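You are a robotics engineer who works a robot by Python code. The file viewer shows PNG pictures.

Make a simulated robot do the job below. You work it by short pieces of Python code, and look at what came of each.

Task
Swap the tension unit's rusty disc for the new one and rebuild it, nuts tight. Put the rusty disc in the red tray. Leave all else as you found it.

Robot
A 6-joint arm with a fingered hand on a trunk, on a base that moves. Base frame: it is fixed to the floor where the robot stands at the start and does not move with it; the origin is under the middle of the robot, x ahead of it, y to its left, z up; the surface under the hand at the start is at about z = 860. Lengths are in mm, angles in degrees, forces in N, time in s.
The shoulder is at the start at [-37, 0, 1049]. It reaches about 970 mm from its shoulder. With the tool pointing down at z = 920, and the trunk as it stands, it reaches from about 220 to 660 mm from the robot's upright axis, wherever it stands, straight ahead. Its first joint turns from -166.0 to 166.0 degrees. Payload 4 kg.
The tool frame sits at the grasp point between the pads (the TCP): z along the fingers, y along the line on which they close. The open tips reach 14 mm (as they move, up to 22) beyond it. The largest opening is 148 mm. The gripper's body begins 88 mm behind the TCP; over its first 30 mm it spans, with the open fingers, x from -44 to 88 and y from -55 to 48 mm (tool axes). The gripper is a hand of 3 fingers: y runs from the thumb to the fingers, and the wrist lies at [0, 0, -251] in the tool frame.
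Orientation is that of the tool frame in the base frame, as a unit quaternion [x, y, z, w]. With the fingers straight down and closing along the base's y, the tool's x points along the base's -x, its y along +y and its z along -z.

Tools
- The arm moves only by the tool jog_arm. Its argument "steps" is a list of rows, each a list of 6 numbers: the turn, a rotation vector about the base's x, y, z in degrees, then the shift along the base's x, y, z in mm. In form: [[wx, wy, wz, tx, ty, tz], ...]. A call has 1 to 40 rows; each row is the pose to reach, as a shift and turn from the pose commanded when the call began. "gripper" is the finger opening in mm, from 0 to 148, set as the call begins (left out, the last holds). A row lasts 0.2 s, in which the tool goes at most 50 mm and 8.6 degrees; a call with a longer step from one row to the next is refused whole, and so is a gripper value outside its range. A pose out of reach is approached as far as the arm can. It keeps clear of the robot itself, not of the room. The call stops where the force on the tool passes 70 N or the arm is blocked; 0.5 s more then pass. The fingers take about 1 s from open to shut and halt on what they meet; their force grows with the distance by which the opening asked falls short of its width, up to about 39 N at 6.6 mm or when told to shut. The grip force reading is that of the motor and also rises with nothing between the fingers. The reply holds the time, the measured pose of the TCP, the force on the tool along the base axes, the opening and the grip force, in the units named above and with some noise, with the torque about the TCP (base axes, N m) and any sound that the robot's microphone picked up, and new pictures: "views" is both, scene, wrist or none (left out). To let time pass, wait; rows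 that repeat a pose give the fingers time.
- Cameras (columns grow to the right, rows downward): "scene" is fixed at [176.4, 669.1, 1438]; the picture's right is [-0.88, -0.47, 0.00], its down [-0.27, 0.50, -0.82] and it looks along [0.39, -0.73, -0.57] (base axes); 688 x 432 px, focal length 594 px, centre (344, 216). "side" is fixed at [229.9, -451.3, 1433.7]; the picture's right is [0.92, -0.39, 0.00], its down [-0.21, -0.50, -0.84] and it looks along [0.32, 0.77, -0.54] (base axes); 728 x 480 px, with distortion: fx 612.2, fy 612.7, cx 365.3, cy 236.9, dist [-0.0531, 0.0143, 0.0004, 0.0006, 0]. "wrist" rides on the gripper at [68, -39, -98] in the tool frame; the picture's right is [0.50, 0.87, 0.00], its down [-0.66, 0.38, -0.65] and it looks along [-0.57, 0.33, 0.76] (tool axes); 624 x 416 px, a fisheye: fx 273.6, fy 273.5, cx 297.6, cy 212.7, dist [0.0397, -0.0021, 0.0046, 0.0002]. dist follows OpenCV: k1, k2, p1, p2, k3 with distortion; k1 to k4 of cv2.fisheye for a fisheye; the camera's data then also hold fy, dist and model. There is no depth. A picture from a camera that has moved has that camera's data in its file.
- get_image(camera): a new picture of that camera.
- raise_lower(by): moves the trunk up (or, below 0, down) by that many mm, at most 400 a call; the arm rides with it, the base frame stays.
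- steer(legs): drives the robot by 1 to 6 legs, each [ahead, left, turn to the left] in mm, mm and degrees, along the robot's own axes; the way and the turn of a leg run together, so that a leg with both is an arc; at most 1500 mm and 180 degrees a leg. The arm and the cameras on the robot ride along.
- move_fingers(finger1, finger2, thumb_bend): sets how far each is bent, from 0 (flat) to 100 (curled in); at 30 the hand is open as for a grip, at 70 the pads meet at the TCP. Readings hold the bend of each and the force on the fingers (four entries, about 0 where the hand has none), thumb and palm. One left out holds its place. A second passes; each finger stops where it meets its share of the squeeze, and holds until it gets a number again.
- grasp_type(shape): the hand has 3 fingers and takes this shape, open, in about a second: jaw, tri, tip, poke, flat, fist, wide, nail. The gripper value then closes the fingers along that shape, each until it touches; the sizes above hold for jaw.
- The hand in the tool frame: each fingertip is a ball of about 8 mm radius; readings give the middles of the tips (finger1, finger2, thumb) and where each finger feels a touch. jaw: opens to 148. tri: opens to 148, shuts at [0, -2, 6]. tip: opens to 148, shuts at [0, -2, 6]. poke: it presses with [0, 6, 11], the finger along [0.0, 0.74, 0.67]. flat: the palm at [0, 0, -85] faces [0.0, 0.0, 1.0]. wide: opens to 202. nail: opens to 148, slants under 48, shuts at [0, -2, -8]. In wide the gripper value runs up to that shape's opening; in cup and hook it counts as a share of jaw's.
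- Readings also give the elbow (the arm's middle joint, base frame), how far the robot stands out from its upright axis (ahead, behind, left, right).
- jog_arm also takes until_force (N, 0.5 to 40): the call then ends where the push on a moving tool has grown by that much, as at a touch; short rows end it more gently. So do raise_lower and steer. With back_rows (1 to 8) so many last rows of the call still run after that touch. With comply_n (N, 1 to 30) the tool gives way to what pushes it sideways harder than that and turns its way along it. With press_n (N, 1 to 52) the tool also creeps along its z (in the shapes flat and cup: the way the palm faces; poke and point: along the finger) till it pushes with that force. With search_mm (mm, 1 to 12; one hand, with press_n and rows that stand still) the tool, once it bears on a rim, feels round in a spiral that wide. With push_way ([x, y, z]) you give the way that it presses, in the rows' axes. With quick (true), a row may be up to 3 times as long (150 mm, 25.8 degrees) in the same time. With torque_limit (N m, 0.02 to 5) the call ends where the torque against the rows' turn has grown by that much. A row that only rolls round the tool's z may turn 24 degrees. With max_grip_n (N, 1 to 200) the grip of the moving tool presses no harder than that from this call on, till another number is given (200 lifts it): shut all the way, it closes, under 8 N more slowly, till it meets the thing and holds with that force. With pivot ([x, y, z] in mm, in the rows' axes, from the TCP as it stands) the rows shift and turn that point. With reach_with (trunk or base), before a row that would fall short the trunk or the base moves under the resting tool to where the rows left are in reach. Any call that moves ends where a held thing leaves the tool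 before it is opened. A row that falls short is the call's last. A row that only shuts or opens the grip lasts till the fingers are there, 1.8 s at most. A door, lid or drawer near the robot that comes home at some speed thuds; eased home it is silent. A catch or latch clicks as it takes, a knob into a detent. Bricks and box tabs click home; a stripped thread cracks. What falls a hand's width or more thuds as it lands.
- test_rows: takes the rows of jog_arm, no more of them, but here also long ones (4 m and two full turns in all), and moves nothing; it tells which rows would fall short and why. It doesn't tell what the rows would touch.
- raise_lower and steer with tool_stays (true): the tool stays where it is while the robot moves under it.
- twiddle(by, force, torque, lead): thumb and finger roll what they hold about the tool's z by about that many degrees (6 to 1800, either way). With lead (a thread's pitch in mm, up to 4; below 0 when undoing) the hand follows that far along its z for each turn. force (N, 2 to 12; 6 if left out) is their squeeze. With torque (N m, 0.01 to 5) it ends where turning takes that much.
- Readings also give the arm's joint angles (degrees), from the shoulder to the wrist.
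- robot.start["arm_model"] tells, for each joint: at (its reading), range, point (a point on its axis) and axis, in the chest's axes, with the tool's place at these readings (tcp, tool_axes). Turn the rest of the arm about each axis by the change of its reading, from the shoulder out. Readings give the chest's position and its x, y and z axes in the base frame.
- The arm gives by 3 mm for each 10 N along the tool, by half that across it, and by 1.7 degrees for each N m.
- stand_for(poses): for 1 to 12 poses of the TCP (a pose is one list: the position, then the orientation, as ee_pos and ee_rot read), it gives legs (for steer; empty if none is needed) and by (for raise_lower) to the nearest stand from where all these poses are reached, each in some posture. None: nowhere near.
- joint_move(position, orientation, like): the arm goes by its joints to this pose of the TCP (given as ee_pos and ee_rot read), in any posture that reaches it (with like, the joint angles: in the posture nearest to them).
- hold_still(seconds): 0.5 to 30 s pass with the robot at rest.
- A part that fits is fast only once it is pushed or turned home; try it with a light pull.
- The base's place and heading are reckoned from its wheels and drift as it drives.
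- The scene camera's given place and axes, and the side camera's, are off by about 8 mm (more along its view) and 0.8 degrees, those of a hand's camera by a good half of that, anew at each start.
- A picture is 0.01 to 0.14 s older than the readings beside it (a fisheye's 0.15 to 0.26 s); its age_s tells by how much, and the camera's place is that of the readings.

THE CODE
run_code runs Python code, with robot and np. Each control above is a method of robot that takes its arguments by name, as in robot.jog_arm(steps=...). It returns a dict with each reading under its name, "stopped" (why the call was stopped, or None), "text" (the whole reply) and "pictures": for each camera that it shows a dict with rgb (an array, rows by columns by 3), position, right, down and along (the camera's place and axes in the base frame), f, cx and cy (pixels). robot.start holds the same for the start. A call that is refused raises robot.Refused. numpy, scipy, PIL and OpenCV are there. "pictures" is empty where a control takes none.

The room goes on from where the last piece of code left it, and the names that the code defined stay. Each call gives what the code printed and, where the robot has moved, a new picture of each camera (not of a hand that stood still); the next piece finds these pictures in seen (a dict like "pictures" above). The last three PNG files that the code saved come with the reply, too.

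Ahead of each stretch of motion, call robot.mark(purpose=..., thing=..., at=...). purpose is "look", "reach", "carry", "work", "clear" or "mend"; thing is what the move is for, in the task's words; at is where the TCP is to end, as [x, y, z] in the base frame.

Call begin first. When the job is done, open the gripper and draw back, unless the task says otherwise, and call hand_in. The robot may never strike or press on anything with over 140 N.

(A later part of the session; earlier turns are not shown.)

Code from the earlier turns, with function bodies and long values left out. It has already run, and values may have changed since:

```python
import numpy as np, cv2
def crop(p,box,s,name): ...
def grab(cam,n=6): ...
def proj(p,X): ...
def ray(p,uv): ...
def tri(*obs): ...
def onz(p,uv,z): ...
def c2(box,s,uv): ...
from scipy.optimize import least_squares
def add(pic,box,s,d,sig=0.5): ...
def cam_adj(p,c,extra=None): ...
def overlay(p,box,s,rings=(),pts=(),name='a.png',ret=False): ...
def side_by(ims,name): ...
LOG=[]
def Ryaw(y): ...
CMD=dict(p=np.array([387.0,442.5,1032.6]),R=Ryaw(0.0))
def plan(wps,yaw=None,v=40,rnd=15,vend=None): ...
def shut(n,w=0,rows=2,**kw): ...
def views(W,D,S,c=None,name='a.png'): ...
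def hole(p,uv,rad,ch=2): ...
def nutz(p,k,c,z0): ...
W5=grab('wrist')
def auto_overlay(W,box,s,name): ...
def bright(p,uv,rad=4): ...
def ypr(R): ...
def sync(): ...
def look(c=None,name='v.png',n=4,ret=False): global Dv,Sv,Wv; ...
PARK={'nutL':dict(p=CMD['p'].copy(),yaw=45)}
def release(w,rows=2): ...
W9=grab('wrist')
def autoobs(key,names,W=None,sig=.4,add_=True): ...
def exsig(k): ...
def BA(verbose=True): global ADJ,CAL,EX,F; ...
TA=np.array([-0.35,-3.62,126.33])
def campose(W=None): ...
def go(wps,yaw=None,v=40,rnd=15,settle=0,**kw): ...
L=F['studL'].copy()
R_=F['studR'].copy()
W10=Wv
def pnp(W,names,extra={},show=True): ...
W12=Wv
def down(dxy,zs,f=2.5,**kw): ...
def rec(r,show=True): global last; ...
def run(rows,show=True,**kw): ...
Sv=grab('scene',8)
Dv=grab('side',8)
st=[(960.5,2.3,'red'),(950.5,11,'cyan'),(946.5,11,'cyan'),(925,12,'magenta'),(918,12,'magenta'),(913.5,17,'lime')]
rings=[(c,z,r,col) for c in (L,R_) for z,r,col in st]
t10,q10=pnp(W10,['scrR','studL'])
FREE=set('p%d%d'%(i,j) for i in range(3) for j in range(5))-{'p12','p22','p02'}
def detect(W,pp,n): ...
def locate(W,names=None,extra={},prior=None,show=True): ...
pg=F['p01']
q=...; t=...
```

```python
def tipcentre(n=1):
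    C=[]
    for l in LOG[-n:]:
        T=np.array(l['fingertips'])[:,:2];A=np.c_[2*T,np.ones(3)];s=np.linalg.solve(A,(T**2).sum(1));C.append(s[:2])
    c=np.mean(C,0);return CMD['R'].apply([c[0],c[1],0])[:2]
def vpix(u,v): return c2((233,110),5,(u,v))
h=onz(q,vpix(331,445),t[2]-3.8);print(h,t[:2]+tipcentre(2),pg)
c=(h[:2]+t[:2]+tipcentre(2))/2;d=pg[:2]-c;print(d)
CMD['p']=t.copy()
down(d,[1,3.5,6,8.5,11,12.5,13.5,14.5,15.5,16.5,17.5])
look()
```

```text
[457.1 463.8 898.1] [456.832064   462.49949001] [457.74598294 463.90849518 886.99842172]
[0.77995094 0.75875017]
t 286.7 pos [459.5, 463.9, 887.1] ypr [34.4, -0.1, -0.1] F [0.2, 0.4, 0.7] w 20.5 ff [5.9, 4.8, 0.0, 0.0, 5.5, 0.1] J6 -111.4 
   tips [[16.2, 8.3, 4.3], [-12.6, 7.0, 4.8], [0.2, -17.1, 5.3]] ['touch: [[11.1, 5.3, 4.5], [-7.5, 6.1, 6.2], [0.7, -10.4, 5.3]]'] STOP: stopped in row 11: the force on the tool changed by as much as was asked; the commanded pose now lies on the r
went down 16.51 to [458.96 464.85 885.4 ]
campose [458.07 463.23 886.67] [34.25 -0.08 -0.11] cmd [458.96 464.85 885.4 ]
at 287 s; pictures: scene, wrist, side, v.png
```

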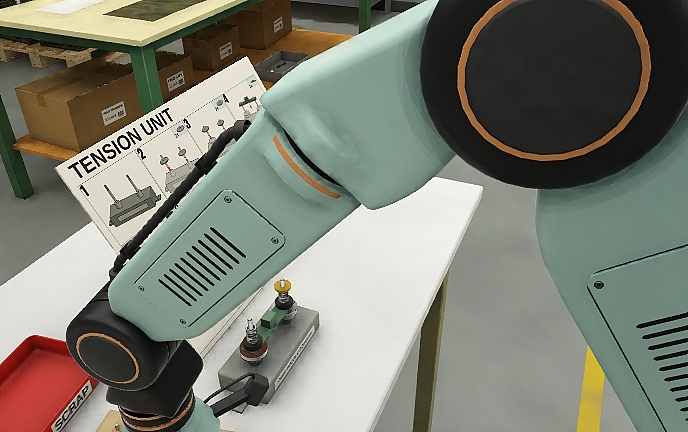

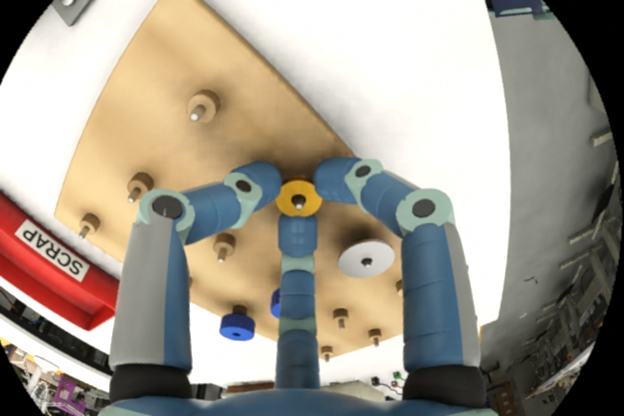

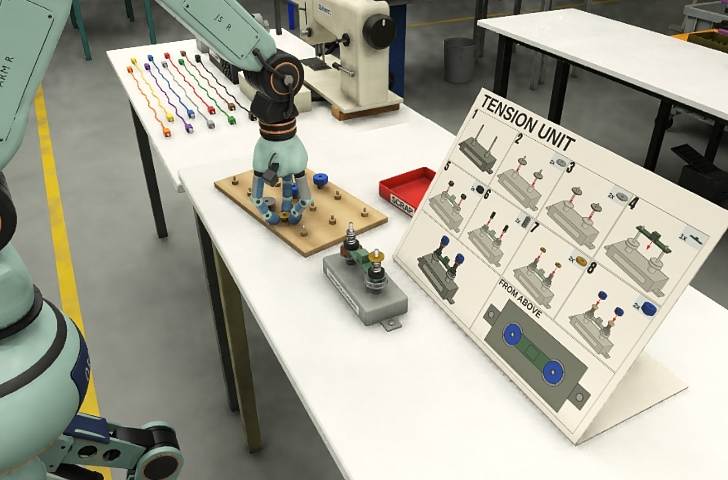

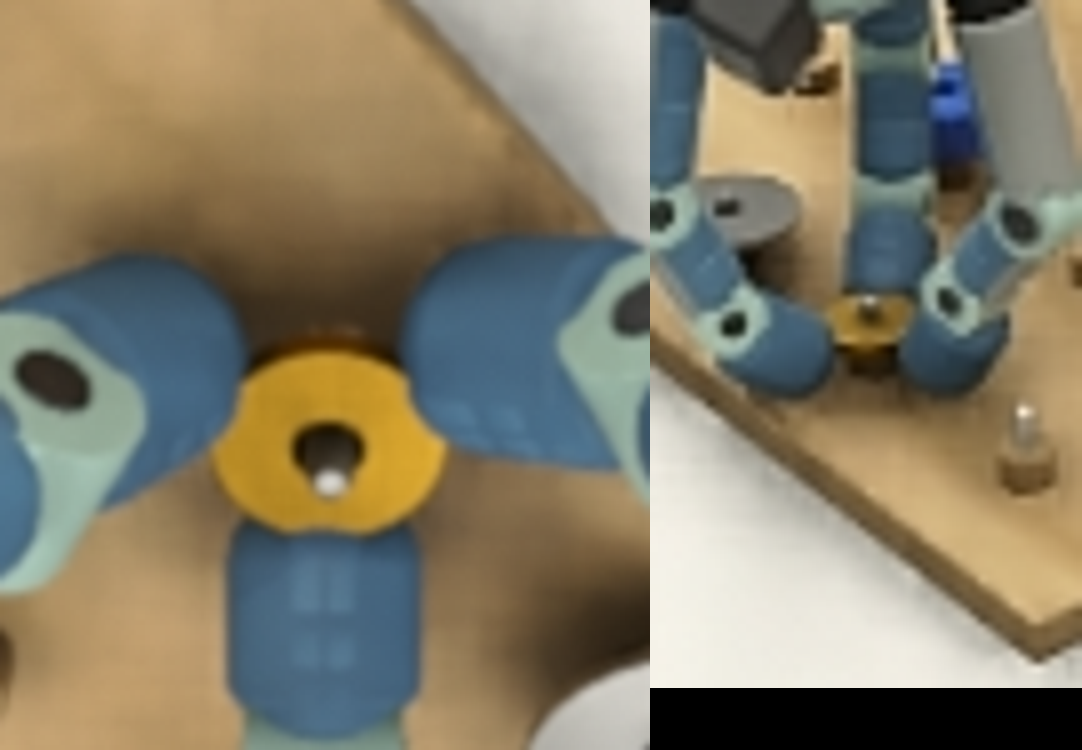

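```python
def letgo(thing,w,key=None):
    p=CMD['p'];robot.mark(purpose="clear",thing=thing,at=[float(p[0]),float(p[1]),float(p[2]+40)])
    release(w)
    t,q=locate(grab('wrist'),prior=CMD['p']);CMD['p']=t
    if key: PARK[key]=dict(p=t.copy(),yaw=float(ypr(CMD['R'])[0]))
def reach(thing,c,z,yaw,w,zsafe=995,up=None):
    p=CMD['p'];robot.mark(purpose="reach",thing=thing,at=[float(c[0]),float(c[1]),float(z)])
    go(route(p,(c[0],c[1],z),zsafe),yaw=yaw,rnd=20,settle=2,gripper=w)
    look(name='v0.png');t,q=locate(Wv,prior=CMD['p']);CMD['p']=(t+CMD['p'])/2 if np.linalg.norm(t-CMD['p'])<1 else t
    return t,q
def route(a,b,zsafe=995):
    a=np.array(a,float);b=np.array(b,float)
    if a[1]>350 and b[1]<350: return [(a[0],a[1],max(a[2]+35,940)),((a[0]+b[0])/2*0+b[0]*.6+a[0]*.4,345,zsafe),(b[0],b[1],zsafe),b]
    if a[1]<350 and b[1]>350: return [(a[0],a[1],zsafe),(a[0]*.6+b[0]*.4,345,zsafe),(b[0],b[1],max(b[2]+30,940)),b]
    return [(a[0],a[1],zsafe),(b[0],b[1],zsafe),b]
def gripped(lo,hi,fmin=1.2):
    f=last['finger forces'];ok=min(f[0],f[1],f[4])>fmin and lo<last['gripper_width']<hi
    if not ok: print('GRIP NOT AS EXPECTED')
    return ok
def carry(thing,c,z,yaw,zend,zsafe=995,v=40):
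    global t,q
    robot.mark(purpose="carry",thing=thing,at=[float(c[0]),float(c[1]),float(zend)])
    go(route(CMD['p'],(c[0],c[1],z),zsafe),yaw=yaw,rnd=12,settle=2,v=v)
    look();t,q=locate(Wv,prior=CMD['p']);CMD['p']=t.copy()
FREE.discard('p01')
letgo('left washer',34,'washerL')
t,q=reach('right washer',R_,954.3,34,34)
if np.linalg.norm(t-[R_[0],R_[1],954.3])<1.5:
    shut(6)
    if gripped(16,23):
        pg=F['p11'];carry('right washer',pg[:2]-tipcentre(),901,34,887)
```

```text
t 288.2 pos [459.6, 464.0, 887.1] ypr [34.4, -0.0, -0.1] F [-0.2, 0.2, -0.6] w 33.6 ff [0.1, 0.1, 0.0, 0.0, 0.0, 0.0] J6 -111.4 
   tips [[17.0, 10.1, 2.9], [-15.5, 8.5, 2.2], [-0.1, -19.5, 4.0]] ['mean force: [0.13, -0.08, 0.61]'] 
locate [458.65 463.83 885.64] cmd [458.96 464.85 885.4 ] corr [ 0.58  0.53 -0.87 -0.02  0.05  0.  ] {'p00': 0.1, 'p03': 0.4, 'p11': 0.3, 'p13': 0.3}
t 291.5 pos [516.4, 196.6, 953.8] ypr [34.4, -0.1, -0.1] F [-0.8, -0.6, -0.6] w 35.1 ff [0.1, 0.0, 0.0, 0.0, 0.0, 0.1] J6 -147.8 
   tips [[22.6, 13.0, 5.5], [-22.4, 12.4, 5.5], [0.3, -25.8, 6.5]] ['mean force: [0.1, 0.22, 0.27]'] 
campose [515.65 197.41 955.63] [ 3.431e+01 -1.800e-01 -2.000e-02] cmd [516.04 196.37 954.3 ]
locate [516.6  197.45 953.66] cmd [516.04 196.37 954.3 ] corr [ 1.22  0.01 -1.9  -0.09 -0.06  0.3 ] {'p00': 0.9, 'scrR': 0.4}
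t 293.1 pos [516.1, 196.3, 953.9] ypr [34.4, -0.0, -0.1] F [-0.9, -1.6, 0.3] w 15.7 ff [5.3, 3.7, 0.0, 0.0, 4.9, 0.1] J6 -147.7 
   tips [[14.9, 8.9, 7.4], [-14.4, 8.5, 5.3], [0.0, -15.2, 6.2]] ['mean force: [-0.32, -0.45, 0.15]', 'touch: [[11.3, 5.2, 6.2], [-7.2, 5.7, 6.0], [-1.2, -9.7, 6.2]]'] 
GRIP NOT AS EXPECTED
at 293 s; pictures: scene, wrist, side, v0.png
```

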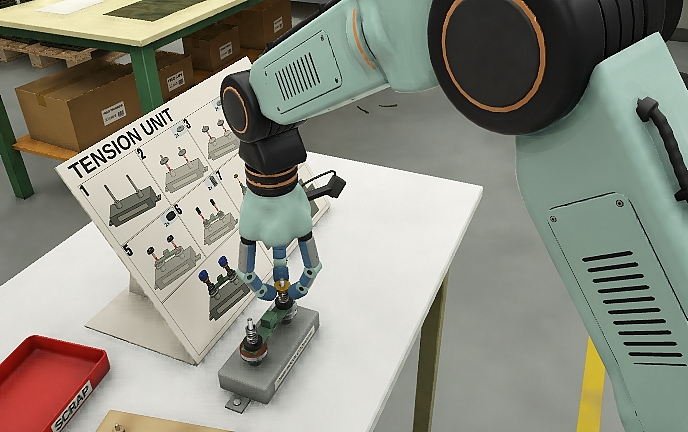

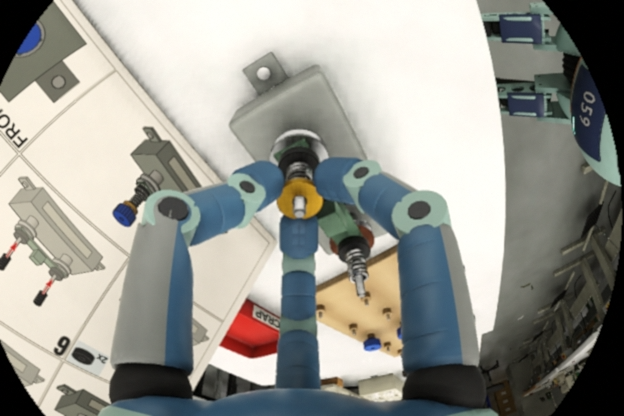

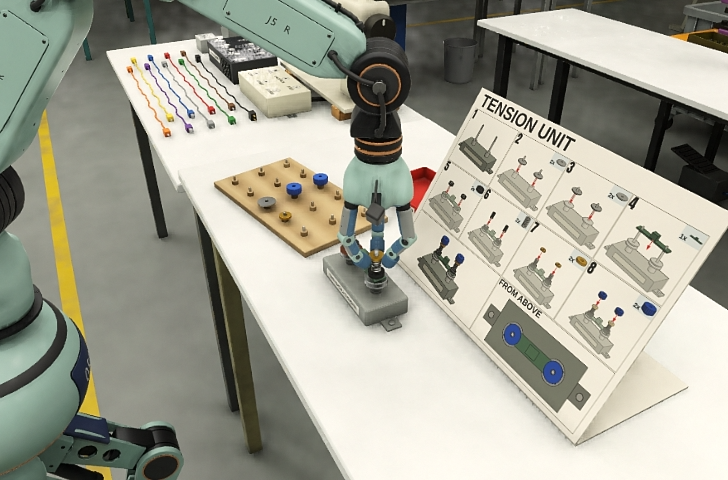

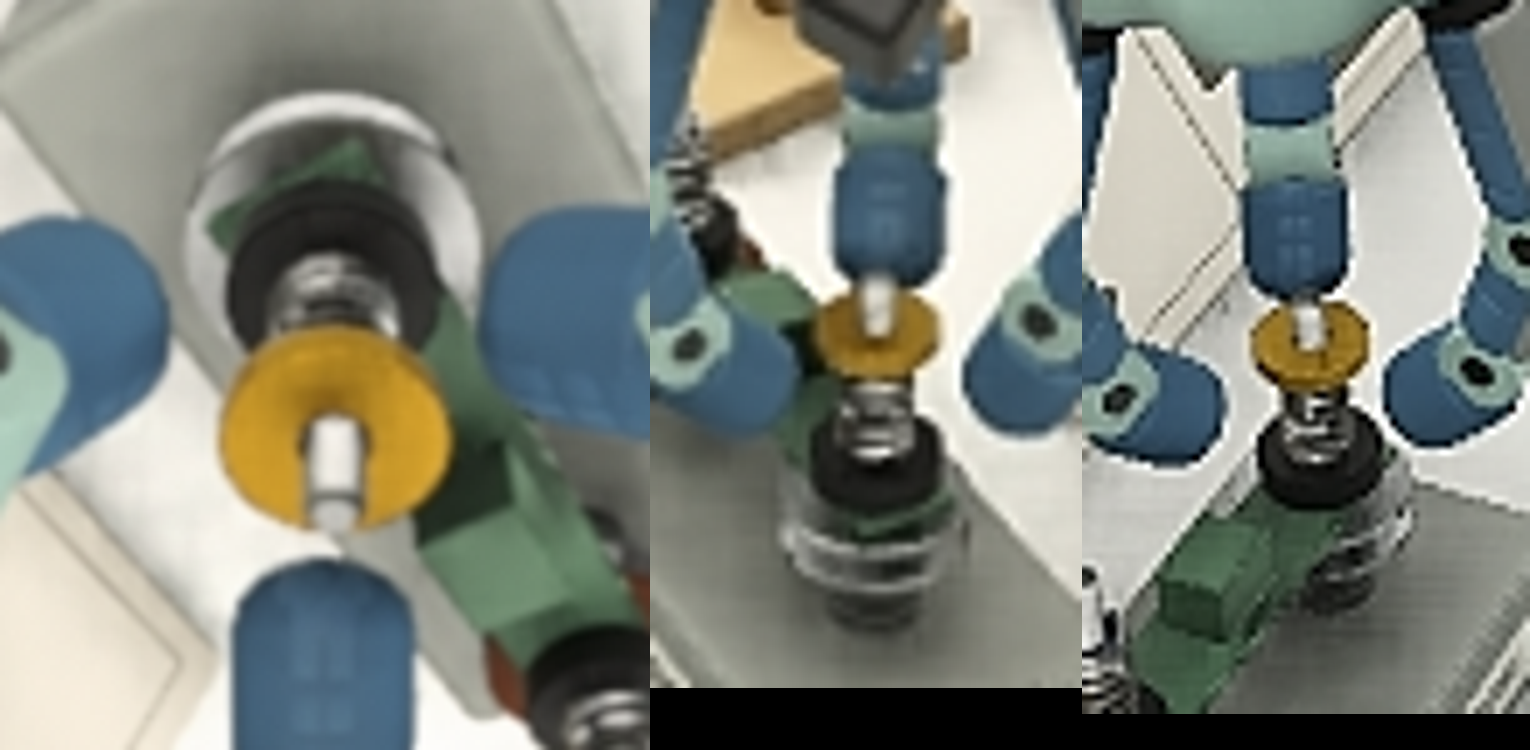

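```python
def meanr(): 
    T=np.array(last['fingertips'])[:,:2];A=np.c_[2*T,np.ones(3)];s=np.linalg.solve(A,(T**2).sum(1));return np.sqrt(s[2]+s[0]**2+s[1]**2)
def gripped(d,fmin=1.2):
    f=last['finger forces'];ok=min(f[0],f[1],f[4])>fmin and abs(meanr()-(d/2+5.7))<1.5
    print('grip dia ~',round(2*(meanr()-5.7),1),'OK' if ok else 'GRIP NOT AS EXPECTED')
    return ok
gripped(22)
pg=F['p11'];carry('right washer',pg[:2]-tipcentre(),901,34,887)
print(t[:2]+tipcentre(2),pg)
```

```text
grip dia ~ 21.5 OK
t 296.2 pos [516.4, 479.6, 902.9] ypr [34.4, -0.0, -0.1] F [-0.2, 0.1, 0.4] w 15.0 ff [4.2, 4.1, 0.0, 0.0, 3.6, 0.0] J6 -111.2 
   tips [[12.7, 8.6, 5.9], [-13.7, 8.5, 5.0], [-0.1, -13.7, 6.3]] ['mean force: [0.13, 0.04, -0.12]', 'touch: [[8.5, 5.4, 5.2], [-9.8, 6.1, 6.2], [0.4, -12.1, 6.3]]'] 
campose [515.11 479.86 903.7 ] [34.22 -0.21 -0.14] cmd [516.25 479.97 901.  ]
locate [515.21 479.26 901.96] cmd [516.25 479.97 901.  ] corr [ 0.3  -0.56 -1.64 -0.03  0.1   0.03] {'p03': 0.3, 'p10': 0.3, 'p20': 0.1, 'p21': 0.2, 'p23': 0.3}
[514.54172219 480.36031852] [515.2690899  480.79625912 886.98039841]
at 296 s; pictures: scene, wrist, side, v.png
```

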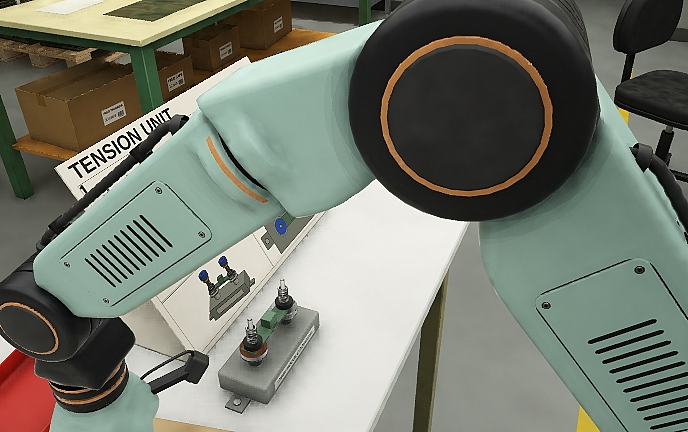

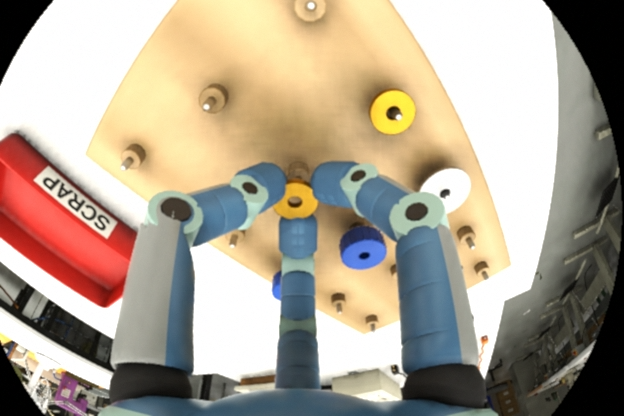

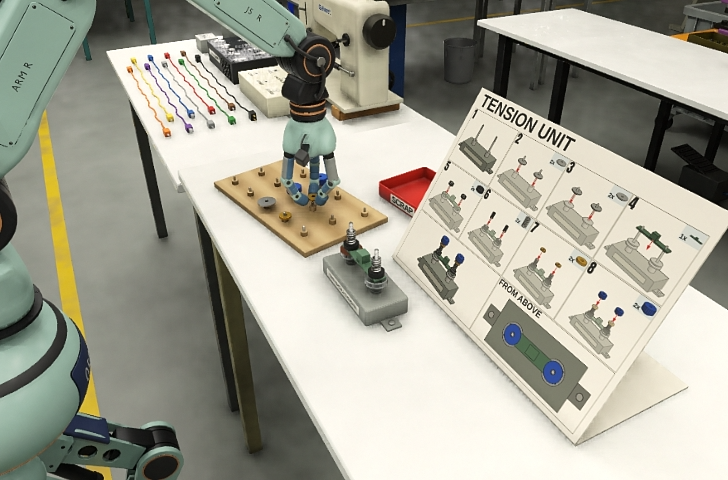

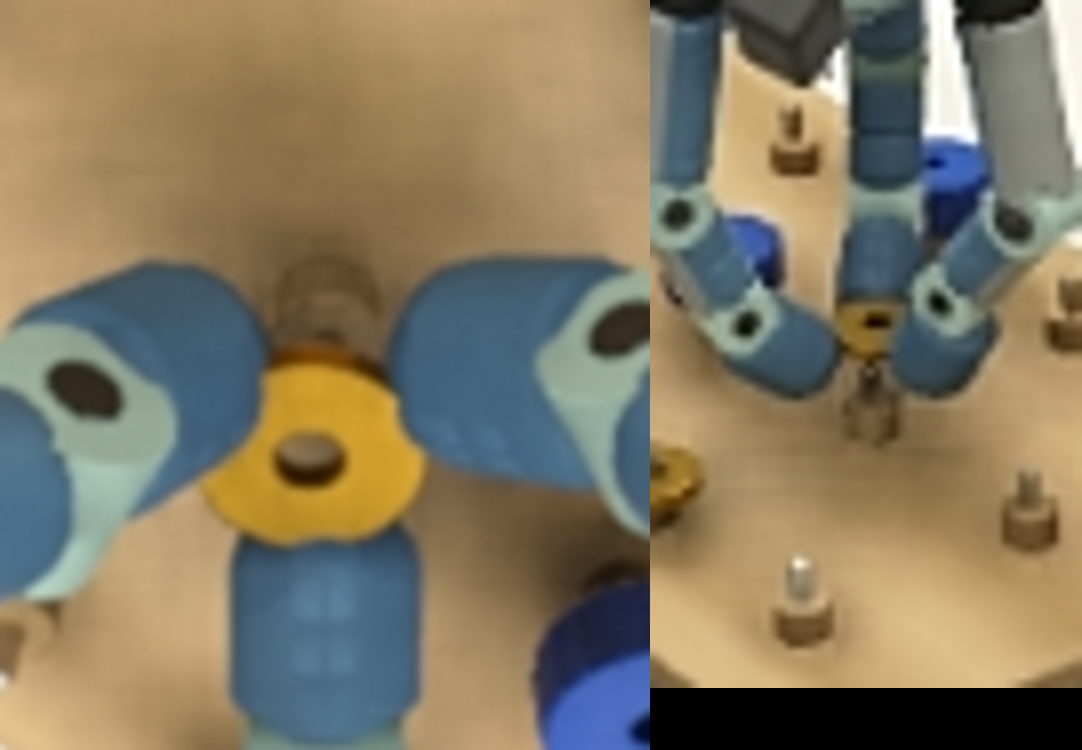

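```python
W13=grab('wrist',12);D13=grab('side',12)
q13=dict(q);q13['rgb']=W13['rgb']
overlay(q13,(262,165,332,230),14,name='a.png')
u,v=proj(cam_adj(D13,CAL['D']),t-[0,0,5])[0].astype(int);print(u,v)
overlay(cam_adj(D13,CAL['D']),(u-14,v-12,u+14,v+18),32,rings=[(t,t[2]-3.8,11,'cyan'),(t,t[2]-7.8,11,'cyan'),(t,t[2]-3.8,3.5,'cyan'),(pg,887,1.6,'red')],name='b.png')
```

```text
312 197
at 296 s; pictures: a.png, b.png
```

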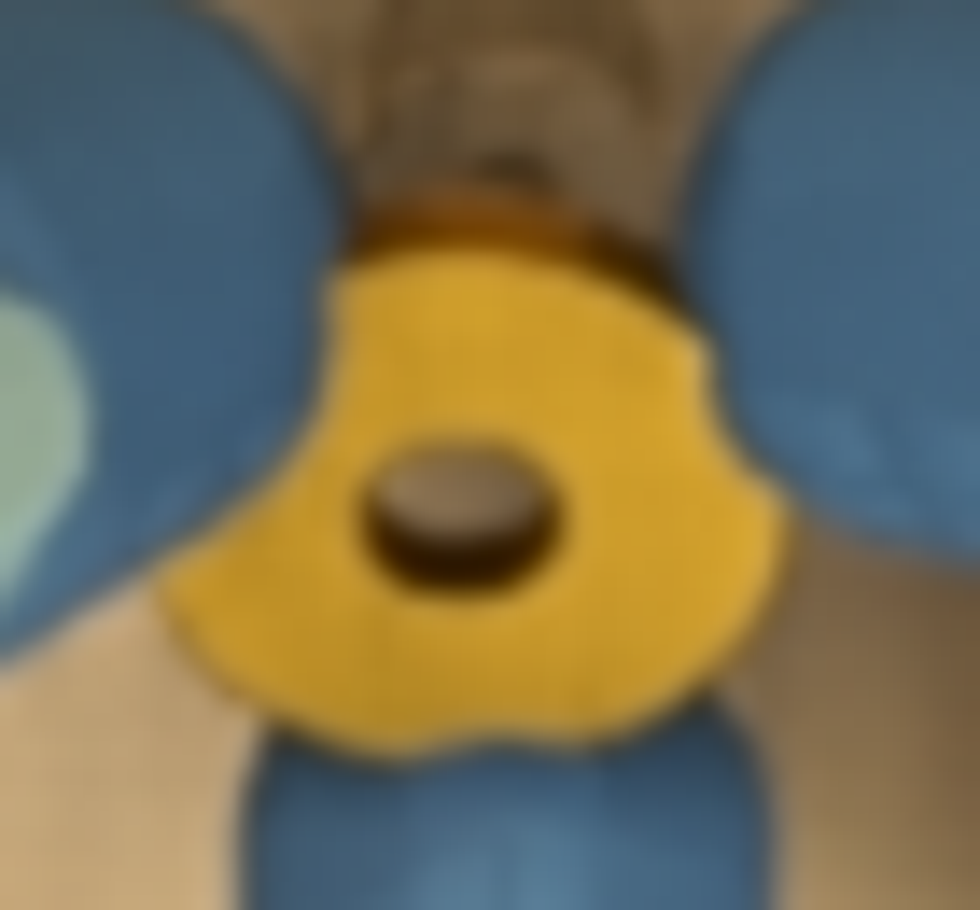

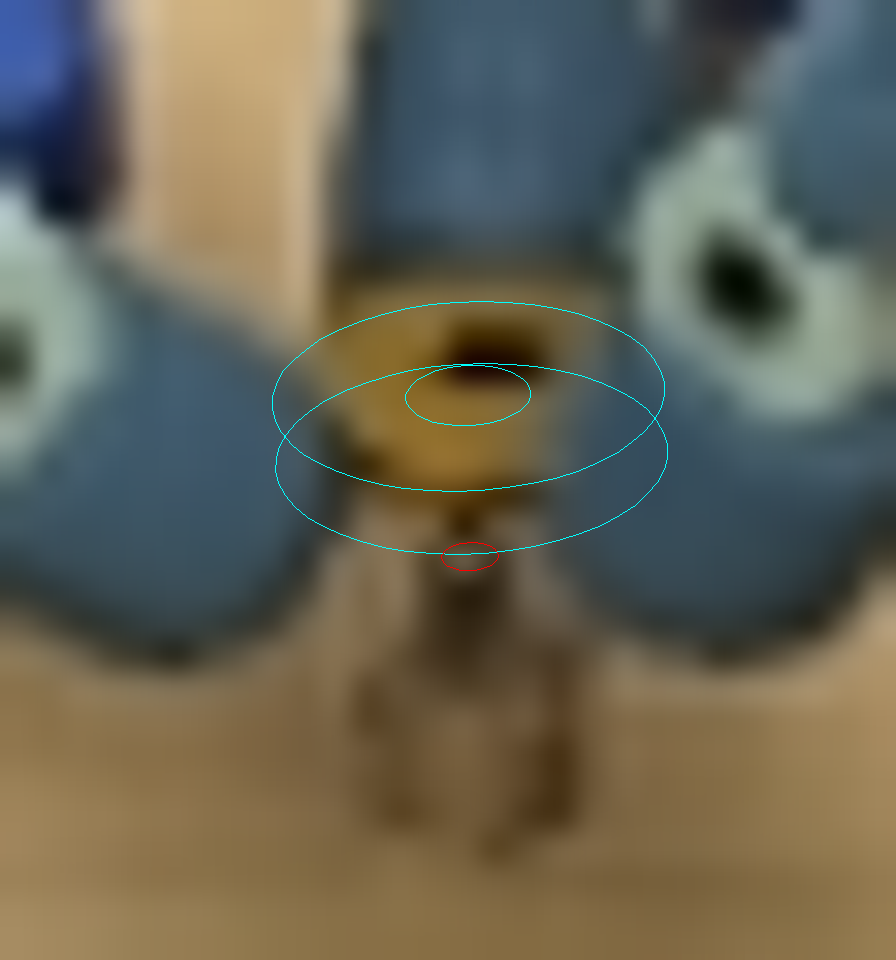

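```python
def fitcirc(q,uvs,r,X0,free_tilt=False):
    rays=[ray(q,u) for u in uvs]
    def res(x):
        n=np.array([x[3],x[4],1.]) if free_tilt else np.array([0,0,1.]);o=[]
        for a,d in rays:
            P=a+d*((x[:3]-a)@n)/(d@n);o.append(np.linalg.norm(P-x[:3])-r)
        return np.array(o)
    s=least_squares(res,np.r_[X0,0,0] if free_tilt else np.array(X0,float));return s.x.round(2),np.abs(s.fun).max().round(2)
E=[c2((262,165),14,u) for u in [(400,255),(480,248),(560,256),(640,288),(690,325),(792,520),(775,595),(745,650),(712,690),(165,605),(205,672),(260,718),(330,750)]]
print(fitcirc(q,E,11,t-[0,0,4]),fitcirc(q,E,11,t-[0,0,4],True))
print(tri((q,c2((262,165),14,(461,519))),(cam_adj(D13,CAL['D']),c2((298,185),32,(493,362)))),t,pg)
```

```text
(array([515.71, 477.95, 901.02]), np.float64(0.32)) (array([ 5.1656e+02,  4.7990e+02,  8.9847e+02, -3.0000e-02, -5.0000e-02]), np.float64(0.12))
(array([516.1, 478. , 900.7]), [0.3, 0.3]) [515.21186799 479.25876974 901.95650123] [515.2690899  480.79625912 886.98039841]
at 296 s; pictures: none, as the robot has not moved
```

```python
down((-0.9,1.8),[1,3,5.5,7.5,9,10.5,12,13.3,14.2,14.2,14.2],f=2)
look();t,q=locate(Wv,prior=CMD['p'])
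```

```text
t 298.6 pos [516.3, 483.3, 887.8] ypr [34.4, -0.0, -0.1] F [0.2, 0.1, 0.3] w 14.1 ff [3.8, 4.5, 0.0, 0.1, 4.3, 0.0] J6 -110.8 
   tips [[14.0, 7.8, 7.1], [-13.8, 8.1, 5.8], [0.1, -14.3, 6.0]] ['mean force: [-0.57, -0.18, -0.04]', 'touch: [[9.1, 4.6, 4.9], [-8.0, 4.0, 6.3], [0.1, -12.7, 6.0]]'] 
went down 15.05 to [514.31 481.06 887.76]
campose [515.43 482.81 888.65] [34.37 -0.09 -0.05] cmd [514.31 481.06 887.76]
locate [514.75 481.69 887.47] cmd [514.31 481.06 887.76] corr [-0.78 -1.02 -1.13 -0.04 -0.01 -0.07] {'p03': 0.2, 'p10': 0.0, 'p11': 0.2, 'p20': 0.2, 'p21': 0.1}
at 299 s; pictures: scene, wrist, side, v.png
```

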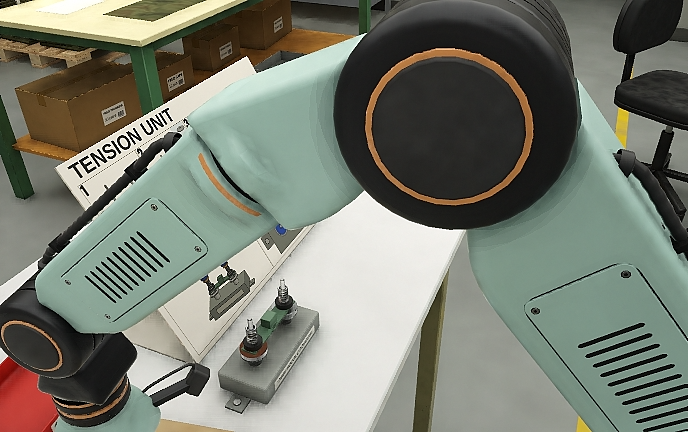

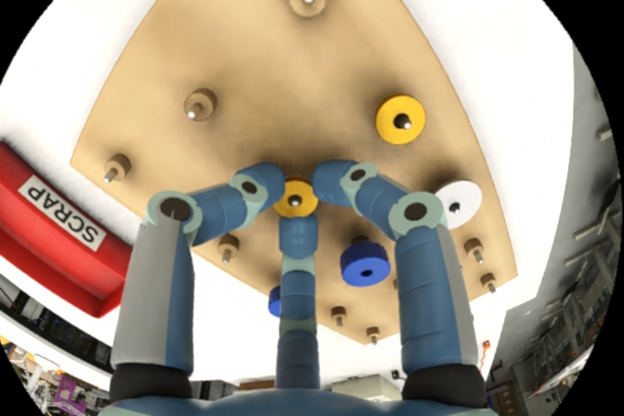

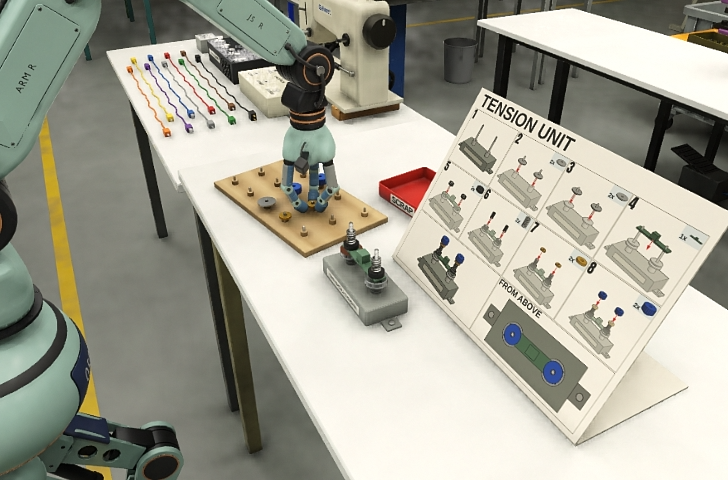

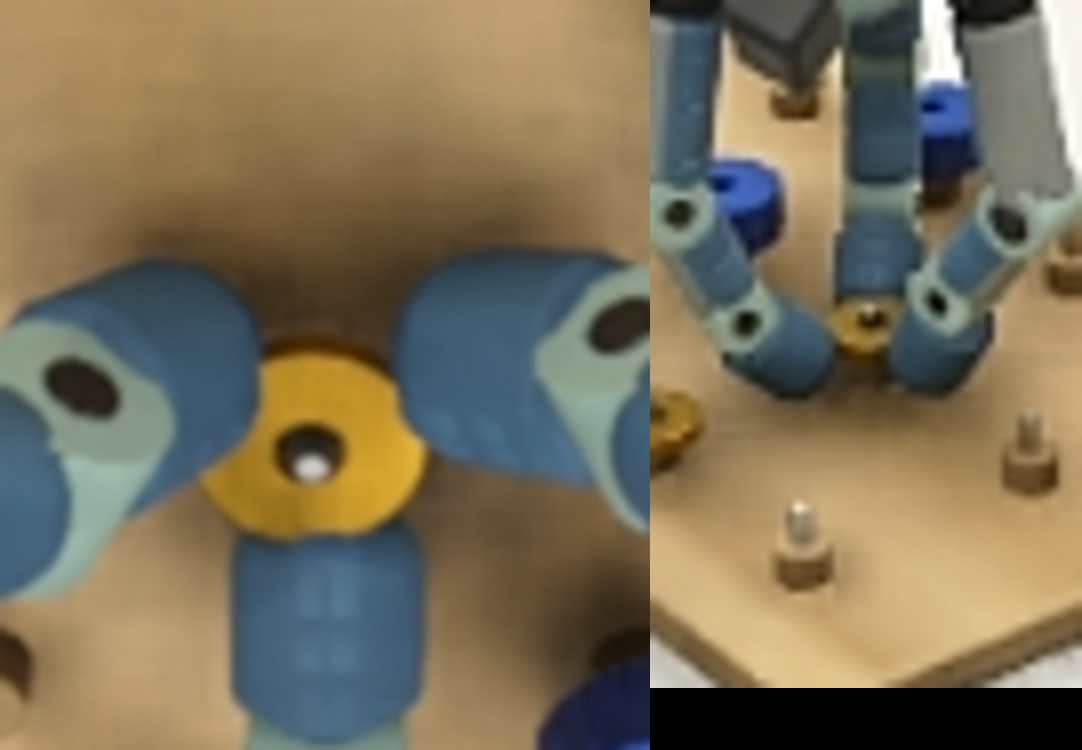

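```python
CMD['p']=t.copy();FREE.discard('p11')
letgo('right washer',32,'washerR')
t,q=reach('left spring',L,945,34,28)
print(t-[L[0],L[1],945])
if np.linalg.norm(t-[L[0],L[1],945])<1.8:
    shut(5);gripped(14);look()
```

```text
t 299.8 pos [516.3, 483.3, 888.0] ypr [34.4, -0.1, -0.1] F [0.1, -0.1, -0.6] w 32.0 ff [0.0, 0.0, 0.0, 0.1, 0.0, 0.1] J6 -110.8 
   tips [[20.3, 12.0, 5.7], [-20.9, 11.9, 6.1], [0.1, -24.0, 6.0]] ['mean force: [0.02, 0.09, 0.07]'] 
locate [514.9  481.72 887.48] cmd [514.75 481.69 887.47] corr [-0.63 -1.02 -1.25 -0.03 -0.   -0.06] {'p03': 0.1, 'p10': 0.1, 'p13': 0.1, 'p20': 0.3, 'p21': 0.3}
t 302.6 pos [510.9, 275.7, 945.0] ypr [34.4, -0.0, -0.1] F [0.3, 1.1, 0.0] w 28.1 ff [0.0, 0.1, 0.0, 0.0, 0.0, 0.0] J6 -138.5 
   tips [[19.2, 11.3, 5.8], [-19.3, 11.0, 6.9], [0.2, -22.1, 6.1]] ['mean force: [-0.2, -0.25, -0.24]'] 
campose [509.56 277.18 943.97] [34.3  -0.12 -0.04] cmd [509.8 276.1 945. ]
locate [510.78 275.78 943.92] cmd [509.8 276.1 945. ] corr [ 1.13 -1.31 -0.02 -0.04 -0.03 -0.03] {'p00': 0.2, 'p10': 0.1, 'studR': 0.0}
[ 0.98241379 -0.32506872 -1.07779268]
t 303.9 pos [510.4, 275.6, 945.1] ypr [34.4, -0.0, -0.1] F [-1.0, 0.0, -0.8] w 9.8 ff [4.2, 2.6, 0.0, 0.0, 3.0, 0.0] J6 -138.5 
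   tips [[11.0, 5.9, 6.7], [-11.3, 5.7, 6.3], [0.0, -12.4, 5.9]] ['mean force: [-0.57, -0.3, 0.29]', 'touch: [[5.7, 2.4, 6.1], [-6.6, 2.0, 6.0], [-1.6, -6.9, 6.1]]'] 
grip dia ~ 13.6 OK
campose [509.16 277.07 944.06] [34.29 -0.11 -0.04] cmd [510.78 275.78 943.92]
at 304 s; pictures: scene, wrist, side, v0.png, v.png
```

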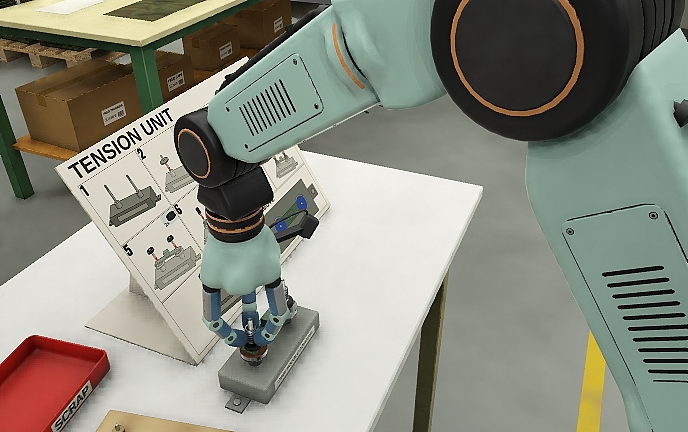

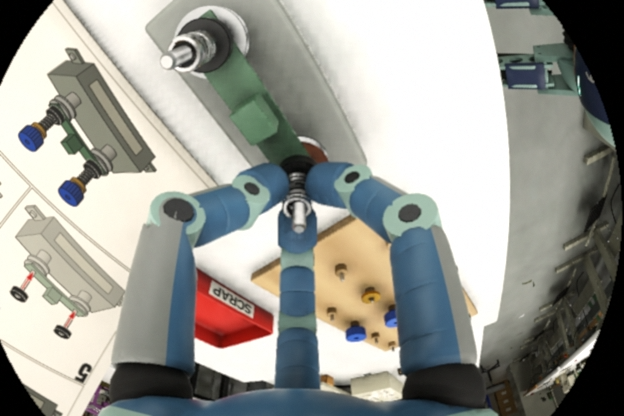

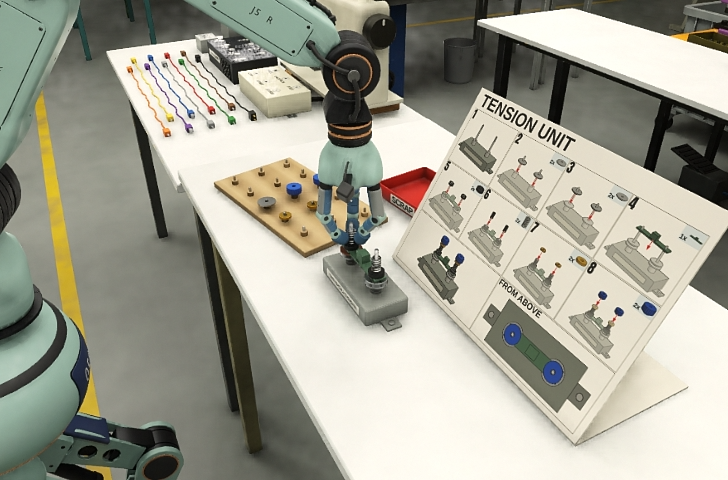

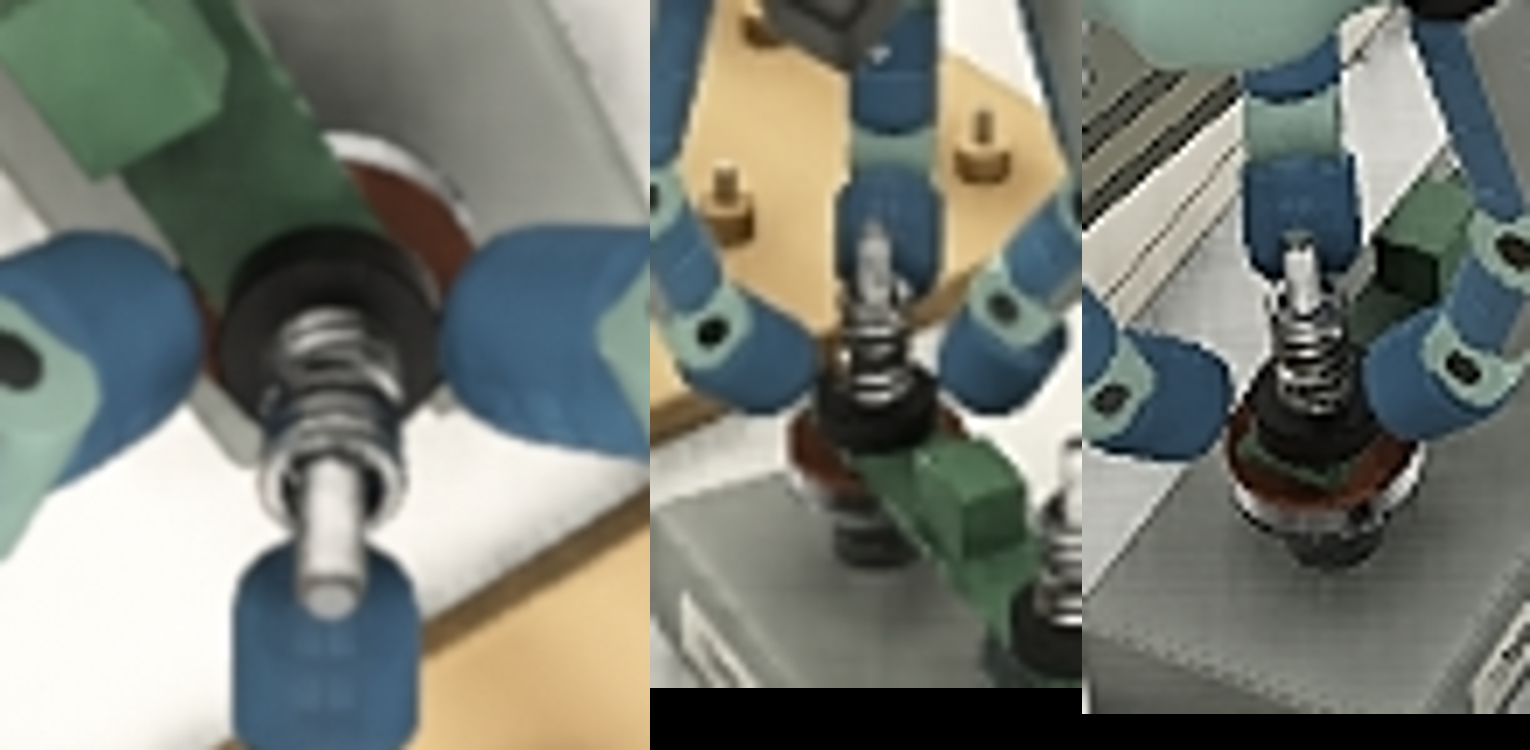

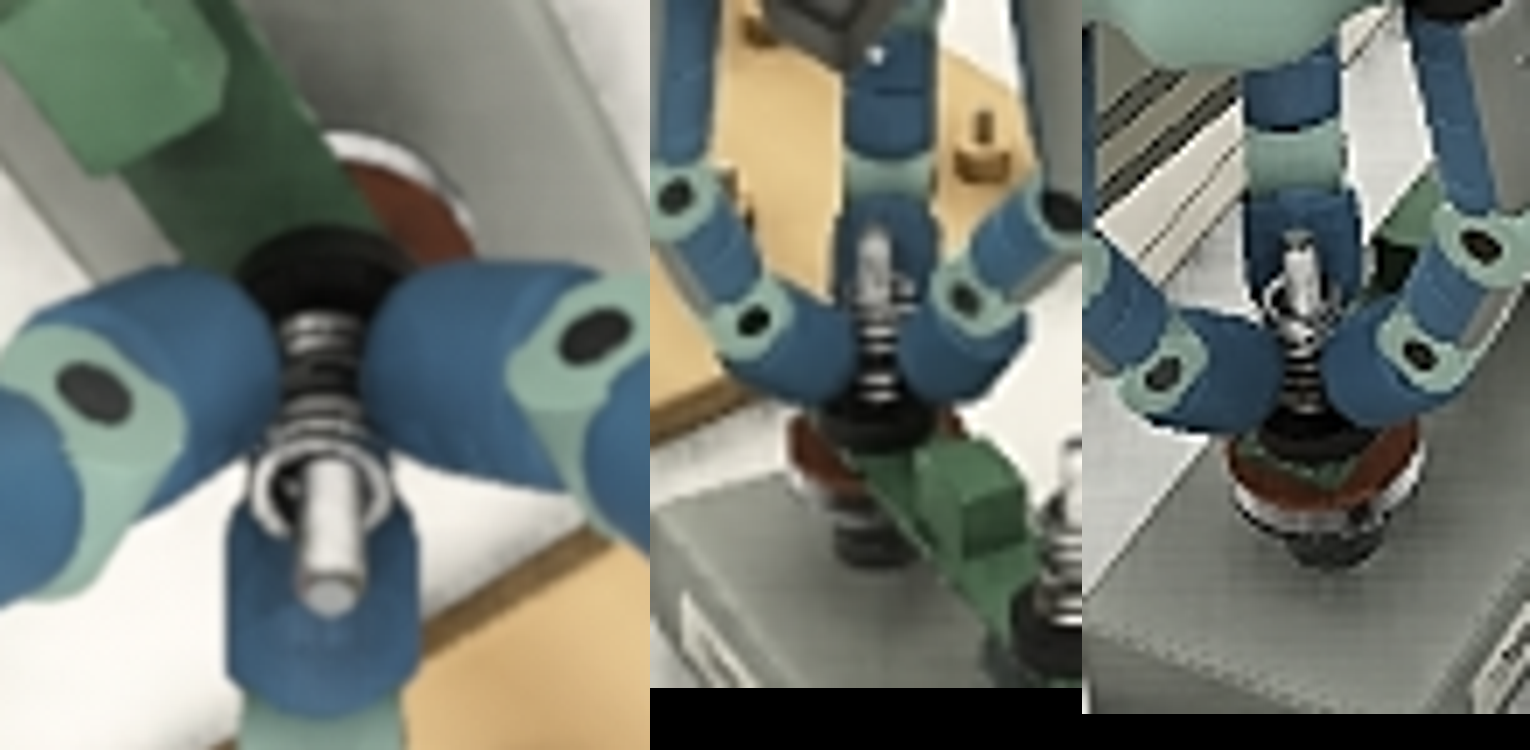

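```python
pg=F['p13'];carry('left spring',pg[:2]-tipcentre(),912,34,898.5,zsafe=1002)
print(t[:2]+tipcentre(2),pg)
```

```text
t 307.4 pos [481.4, 597.7, 913.0] ypr [34.4, -0.0, -0.1] F [-0.9, -0.2, 0.6] w 9.9 ff [3.4, 2.8, 0.0, 0.0, 3.6, 0.1] J6 -95.2 
   tips [[11.5, 6.0, 7.4], [-11.3, 5.7, 6.3], [0.0, -12.4, 5.9]] ['mean force: [-0.05, -0.16, -0.17]', 'touch: [[6.0, 1.5, 5.6], [-6.1, 2.2, 6.2], [-1.0, -7.5, 6.3]]'] 
campose [480.81 596.72 913.18] [34.33 -0.05 -0.09] cmd [481.46 595.78 912.  ]
locate [480.85 596.14 913.33] cmd [481.46 595.78 912.  ] corr [-0.02 -0.53  0.17 -0.    0.01 -0.07] {'p03': 0.2, 'p04': 0.1, 'p14': 0.1, 'p21': 0.1}
[480.70525055 596.28860881] [481.47681865 595.92721307 886.96766904]
at 307 s; pictures: scene, wrist, side, v.png
```

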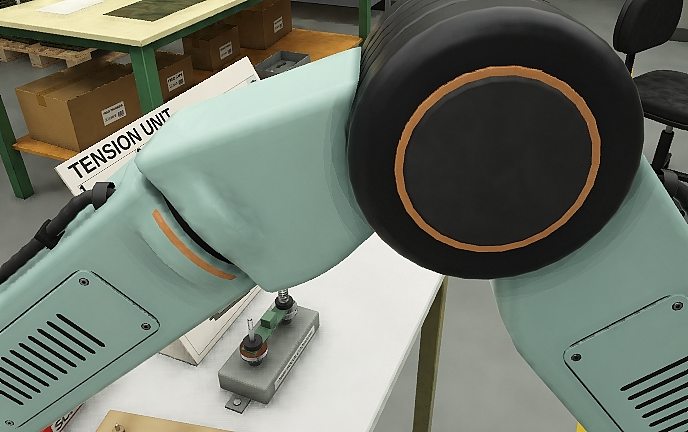

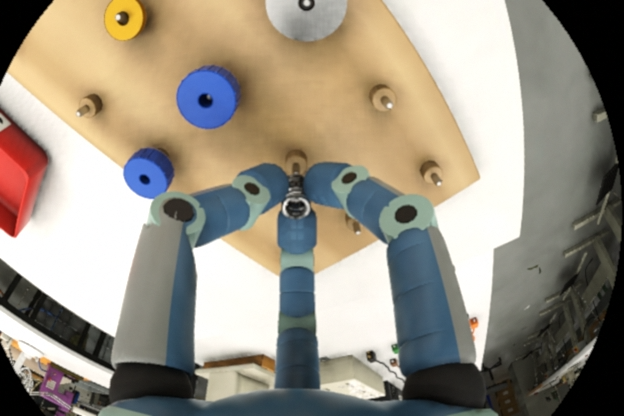

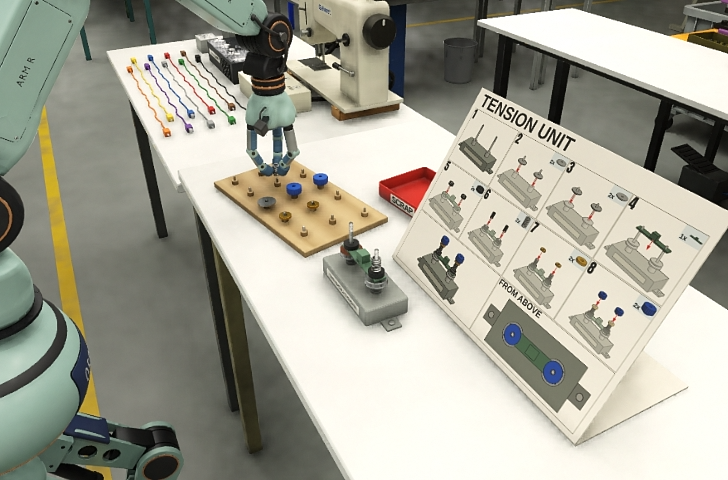

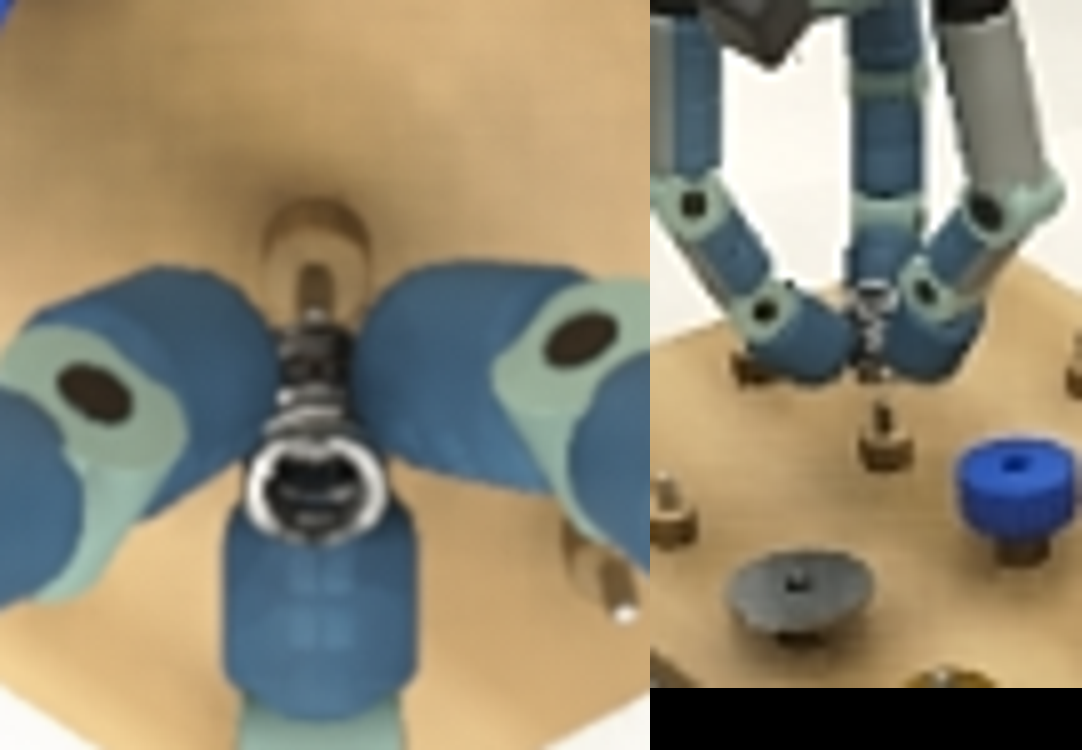

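```python
h=onz(q,vpix(316,489),t[2]+2.3);print(h)
d=pg[:2]-(h[:2]+t[:2]+tipcentre(2))/2;print(d)
down(d,[1,3.5,6,8.5,11,12.5,13.5,14.3,15,15.7,16.4,17],f=2)
look();t,q=locate(Wv,prior=CMD['p'])
```

```text
[481.1 595.6 915.6]
[ 0.57419338 -0.01709134]
t 310.2 pos [481.1, 595.5, 899.1] ypr [34.4, -0.0, -0.1] F [0.1, -0.1, 1.0] w 9.9 ff [4.0, 3.3, 0.0, 0.1, 4.7, 0.1] J6 -95.2 
   tips [[10.6, 5.9, 6.4], [-11.3, 5.7, 6.3], [-0.4, -13.6, 5.6]] ['touch: [[6.5, 2.9, 6.0], [-7.1, 2.2, 6.0], [-1.5, -7.4, 5.9]]'] STOP: stopped in row 12: the force on the tool changed by as much as was asked; the commanded pose now lies on the r
went down 13.57 to [481.42 596.13 899.76]
campose [482.   596.01 899.6 ] [ 3.429e+01 -1.300e-01 -2.000e-02] cmd [481.42 596.13 899.76]
locate [480.91 595.62 898.28] cmd [481.42 596.13 899.76] corr [-1.08 -0.29 -1.26 -0.05  0.01 -0.02] {'p03': 0.1, 'p04': 0.1, 'p14': 0.1, 'p21': 0.1, 'p23': 0.1}
at 310 s; pictures: scene, wrist, side, v.png
```

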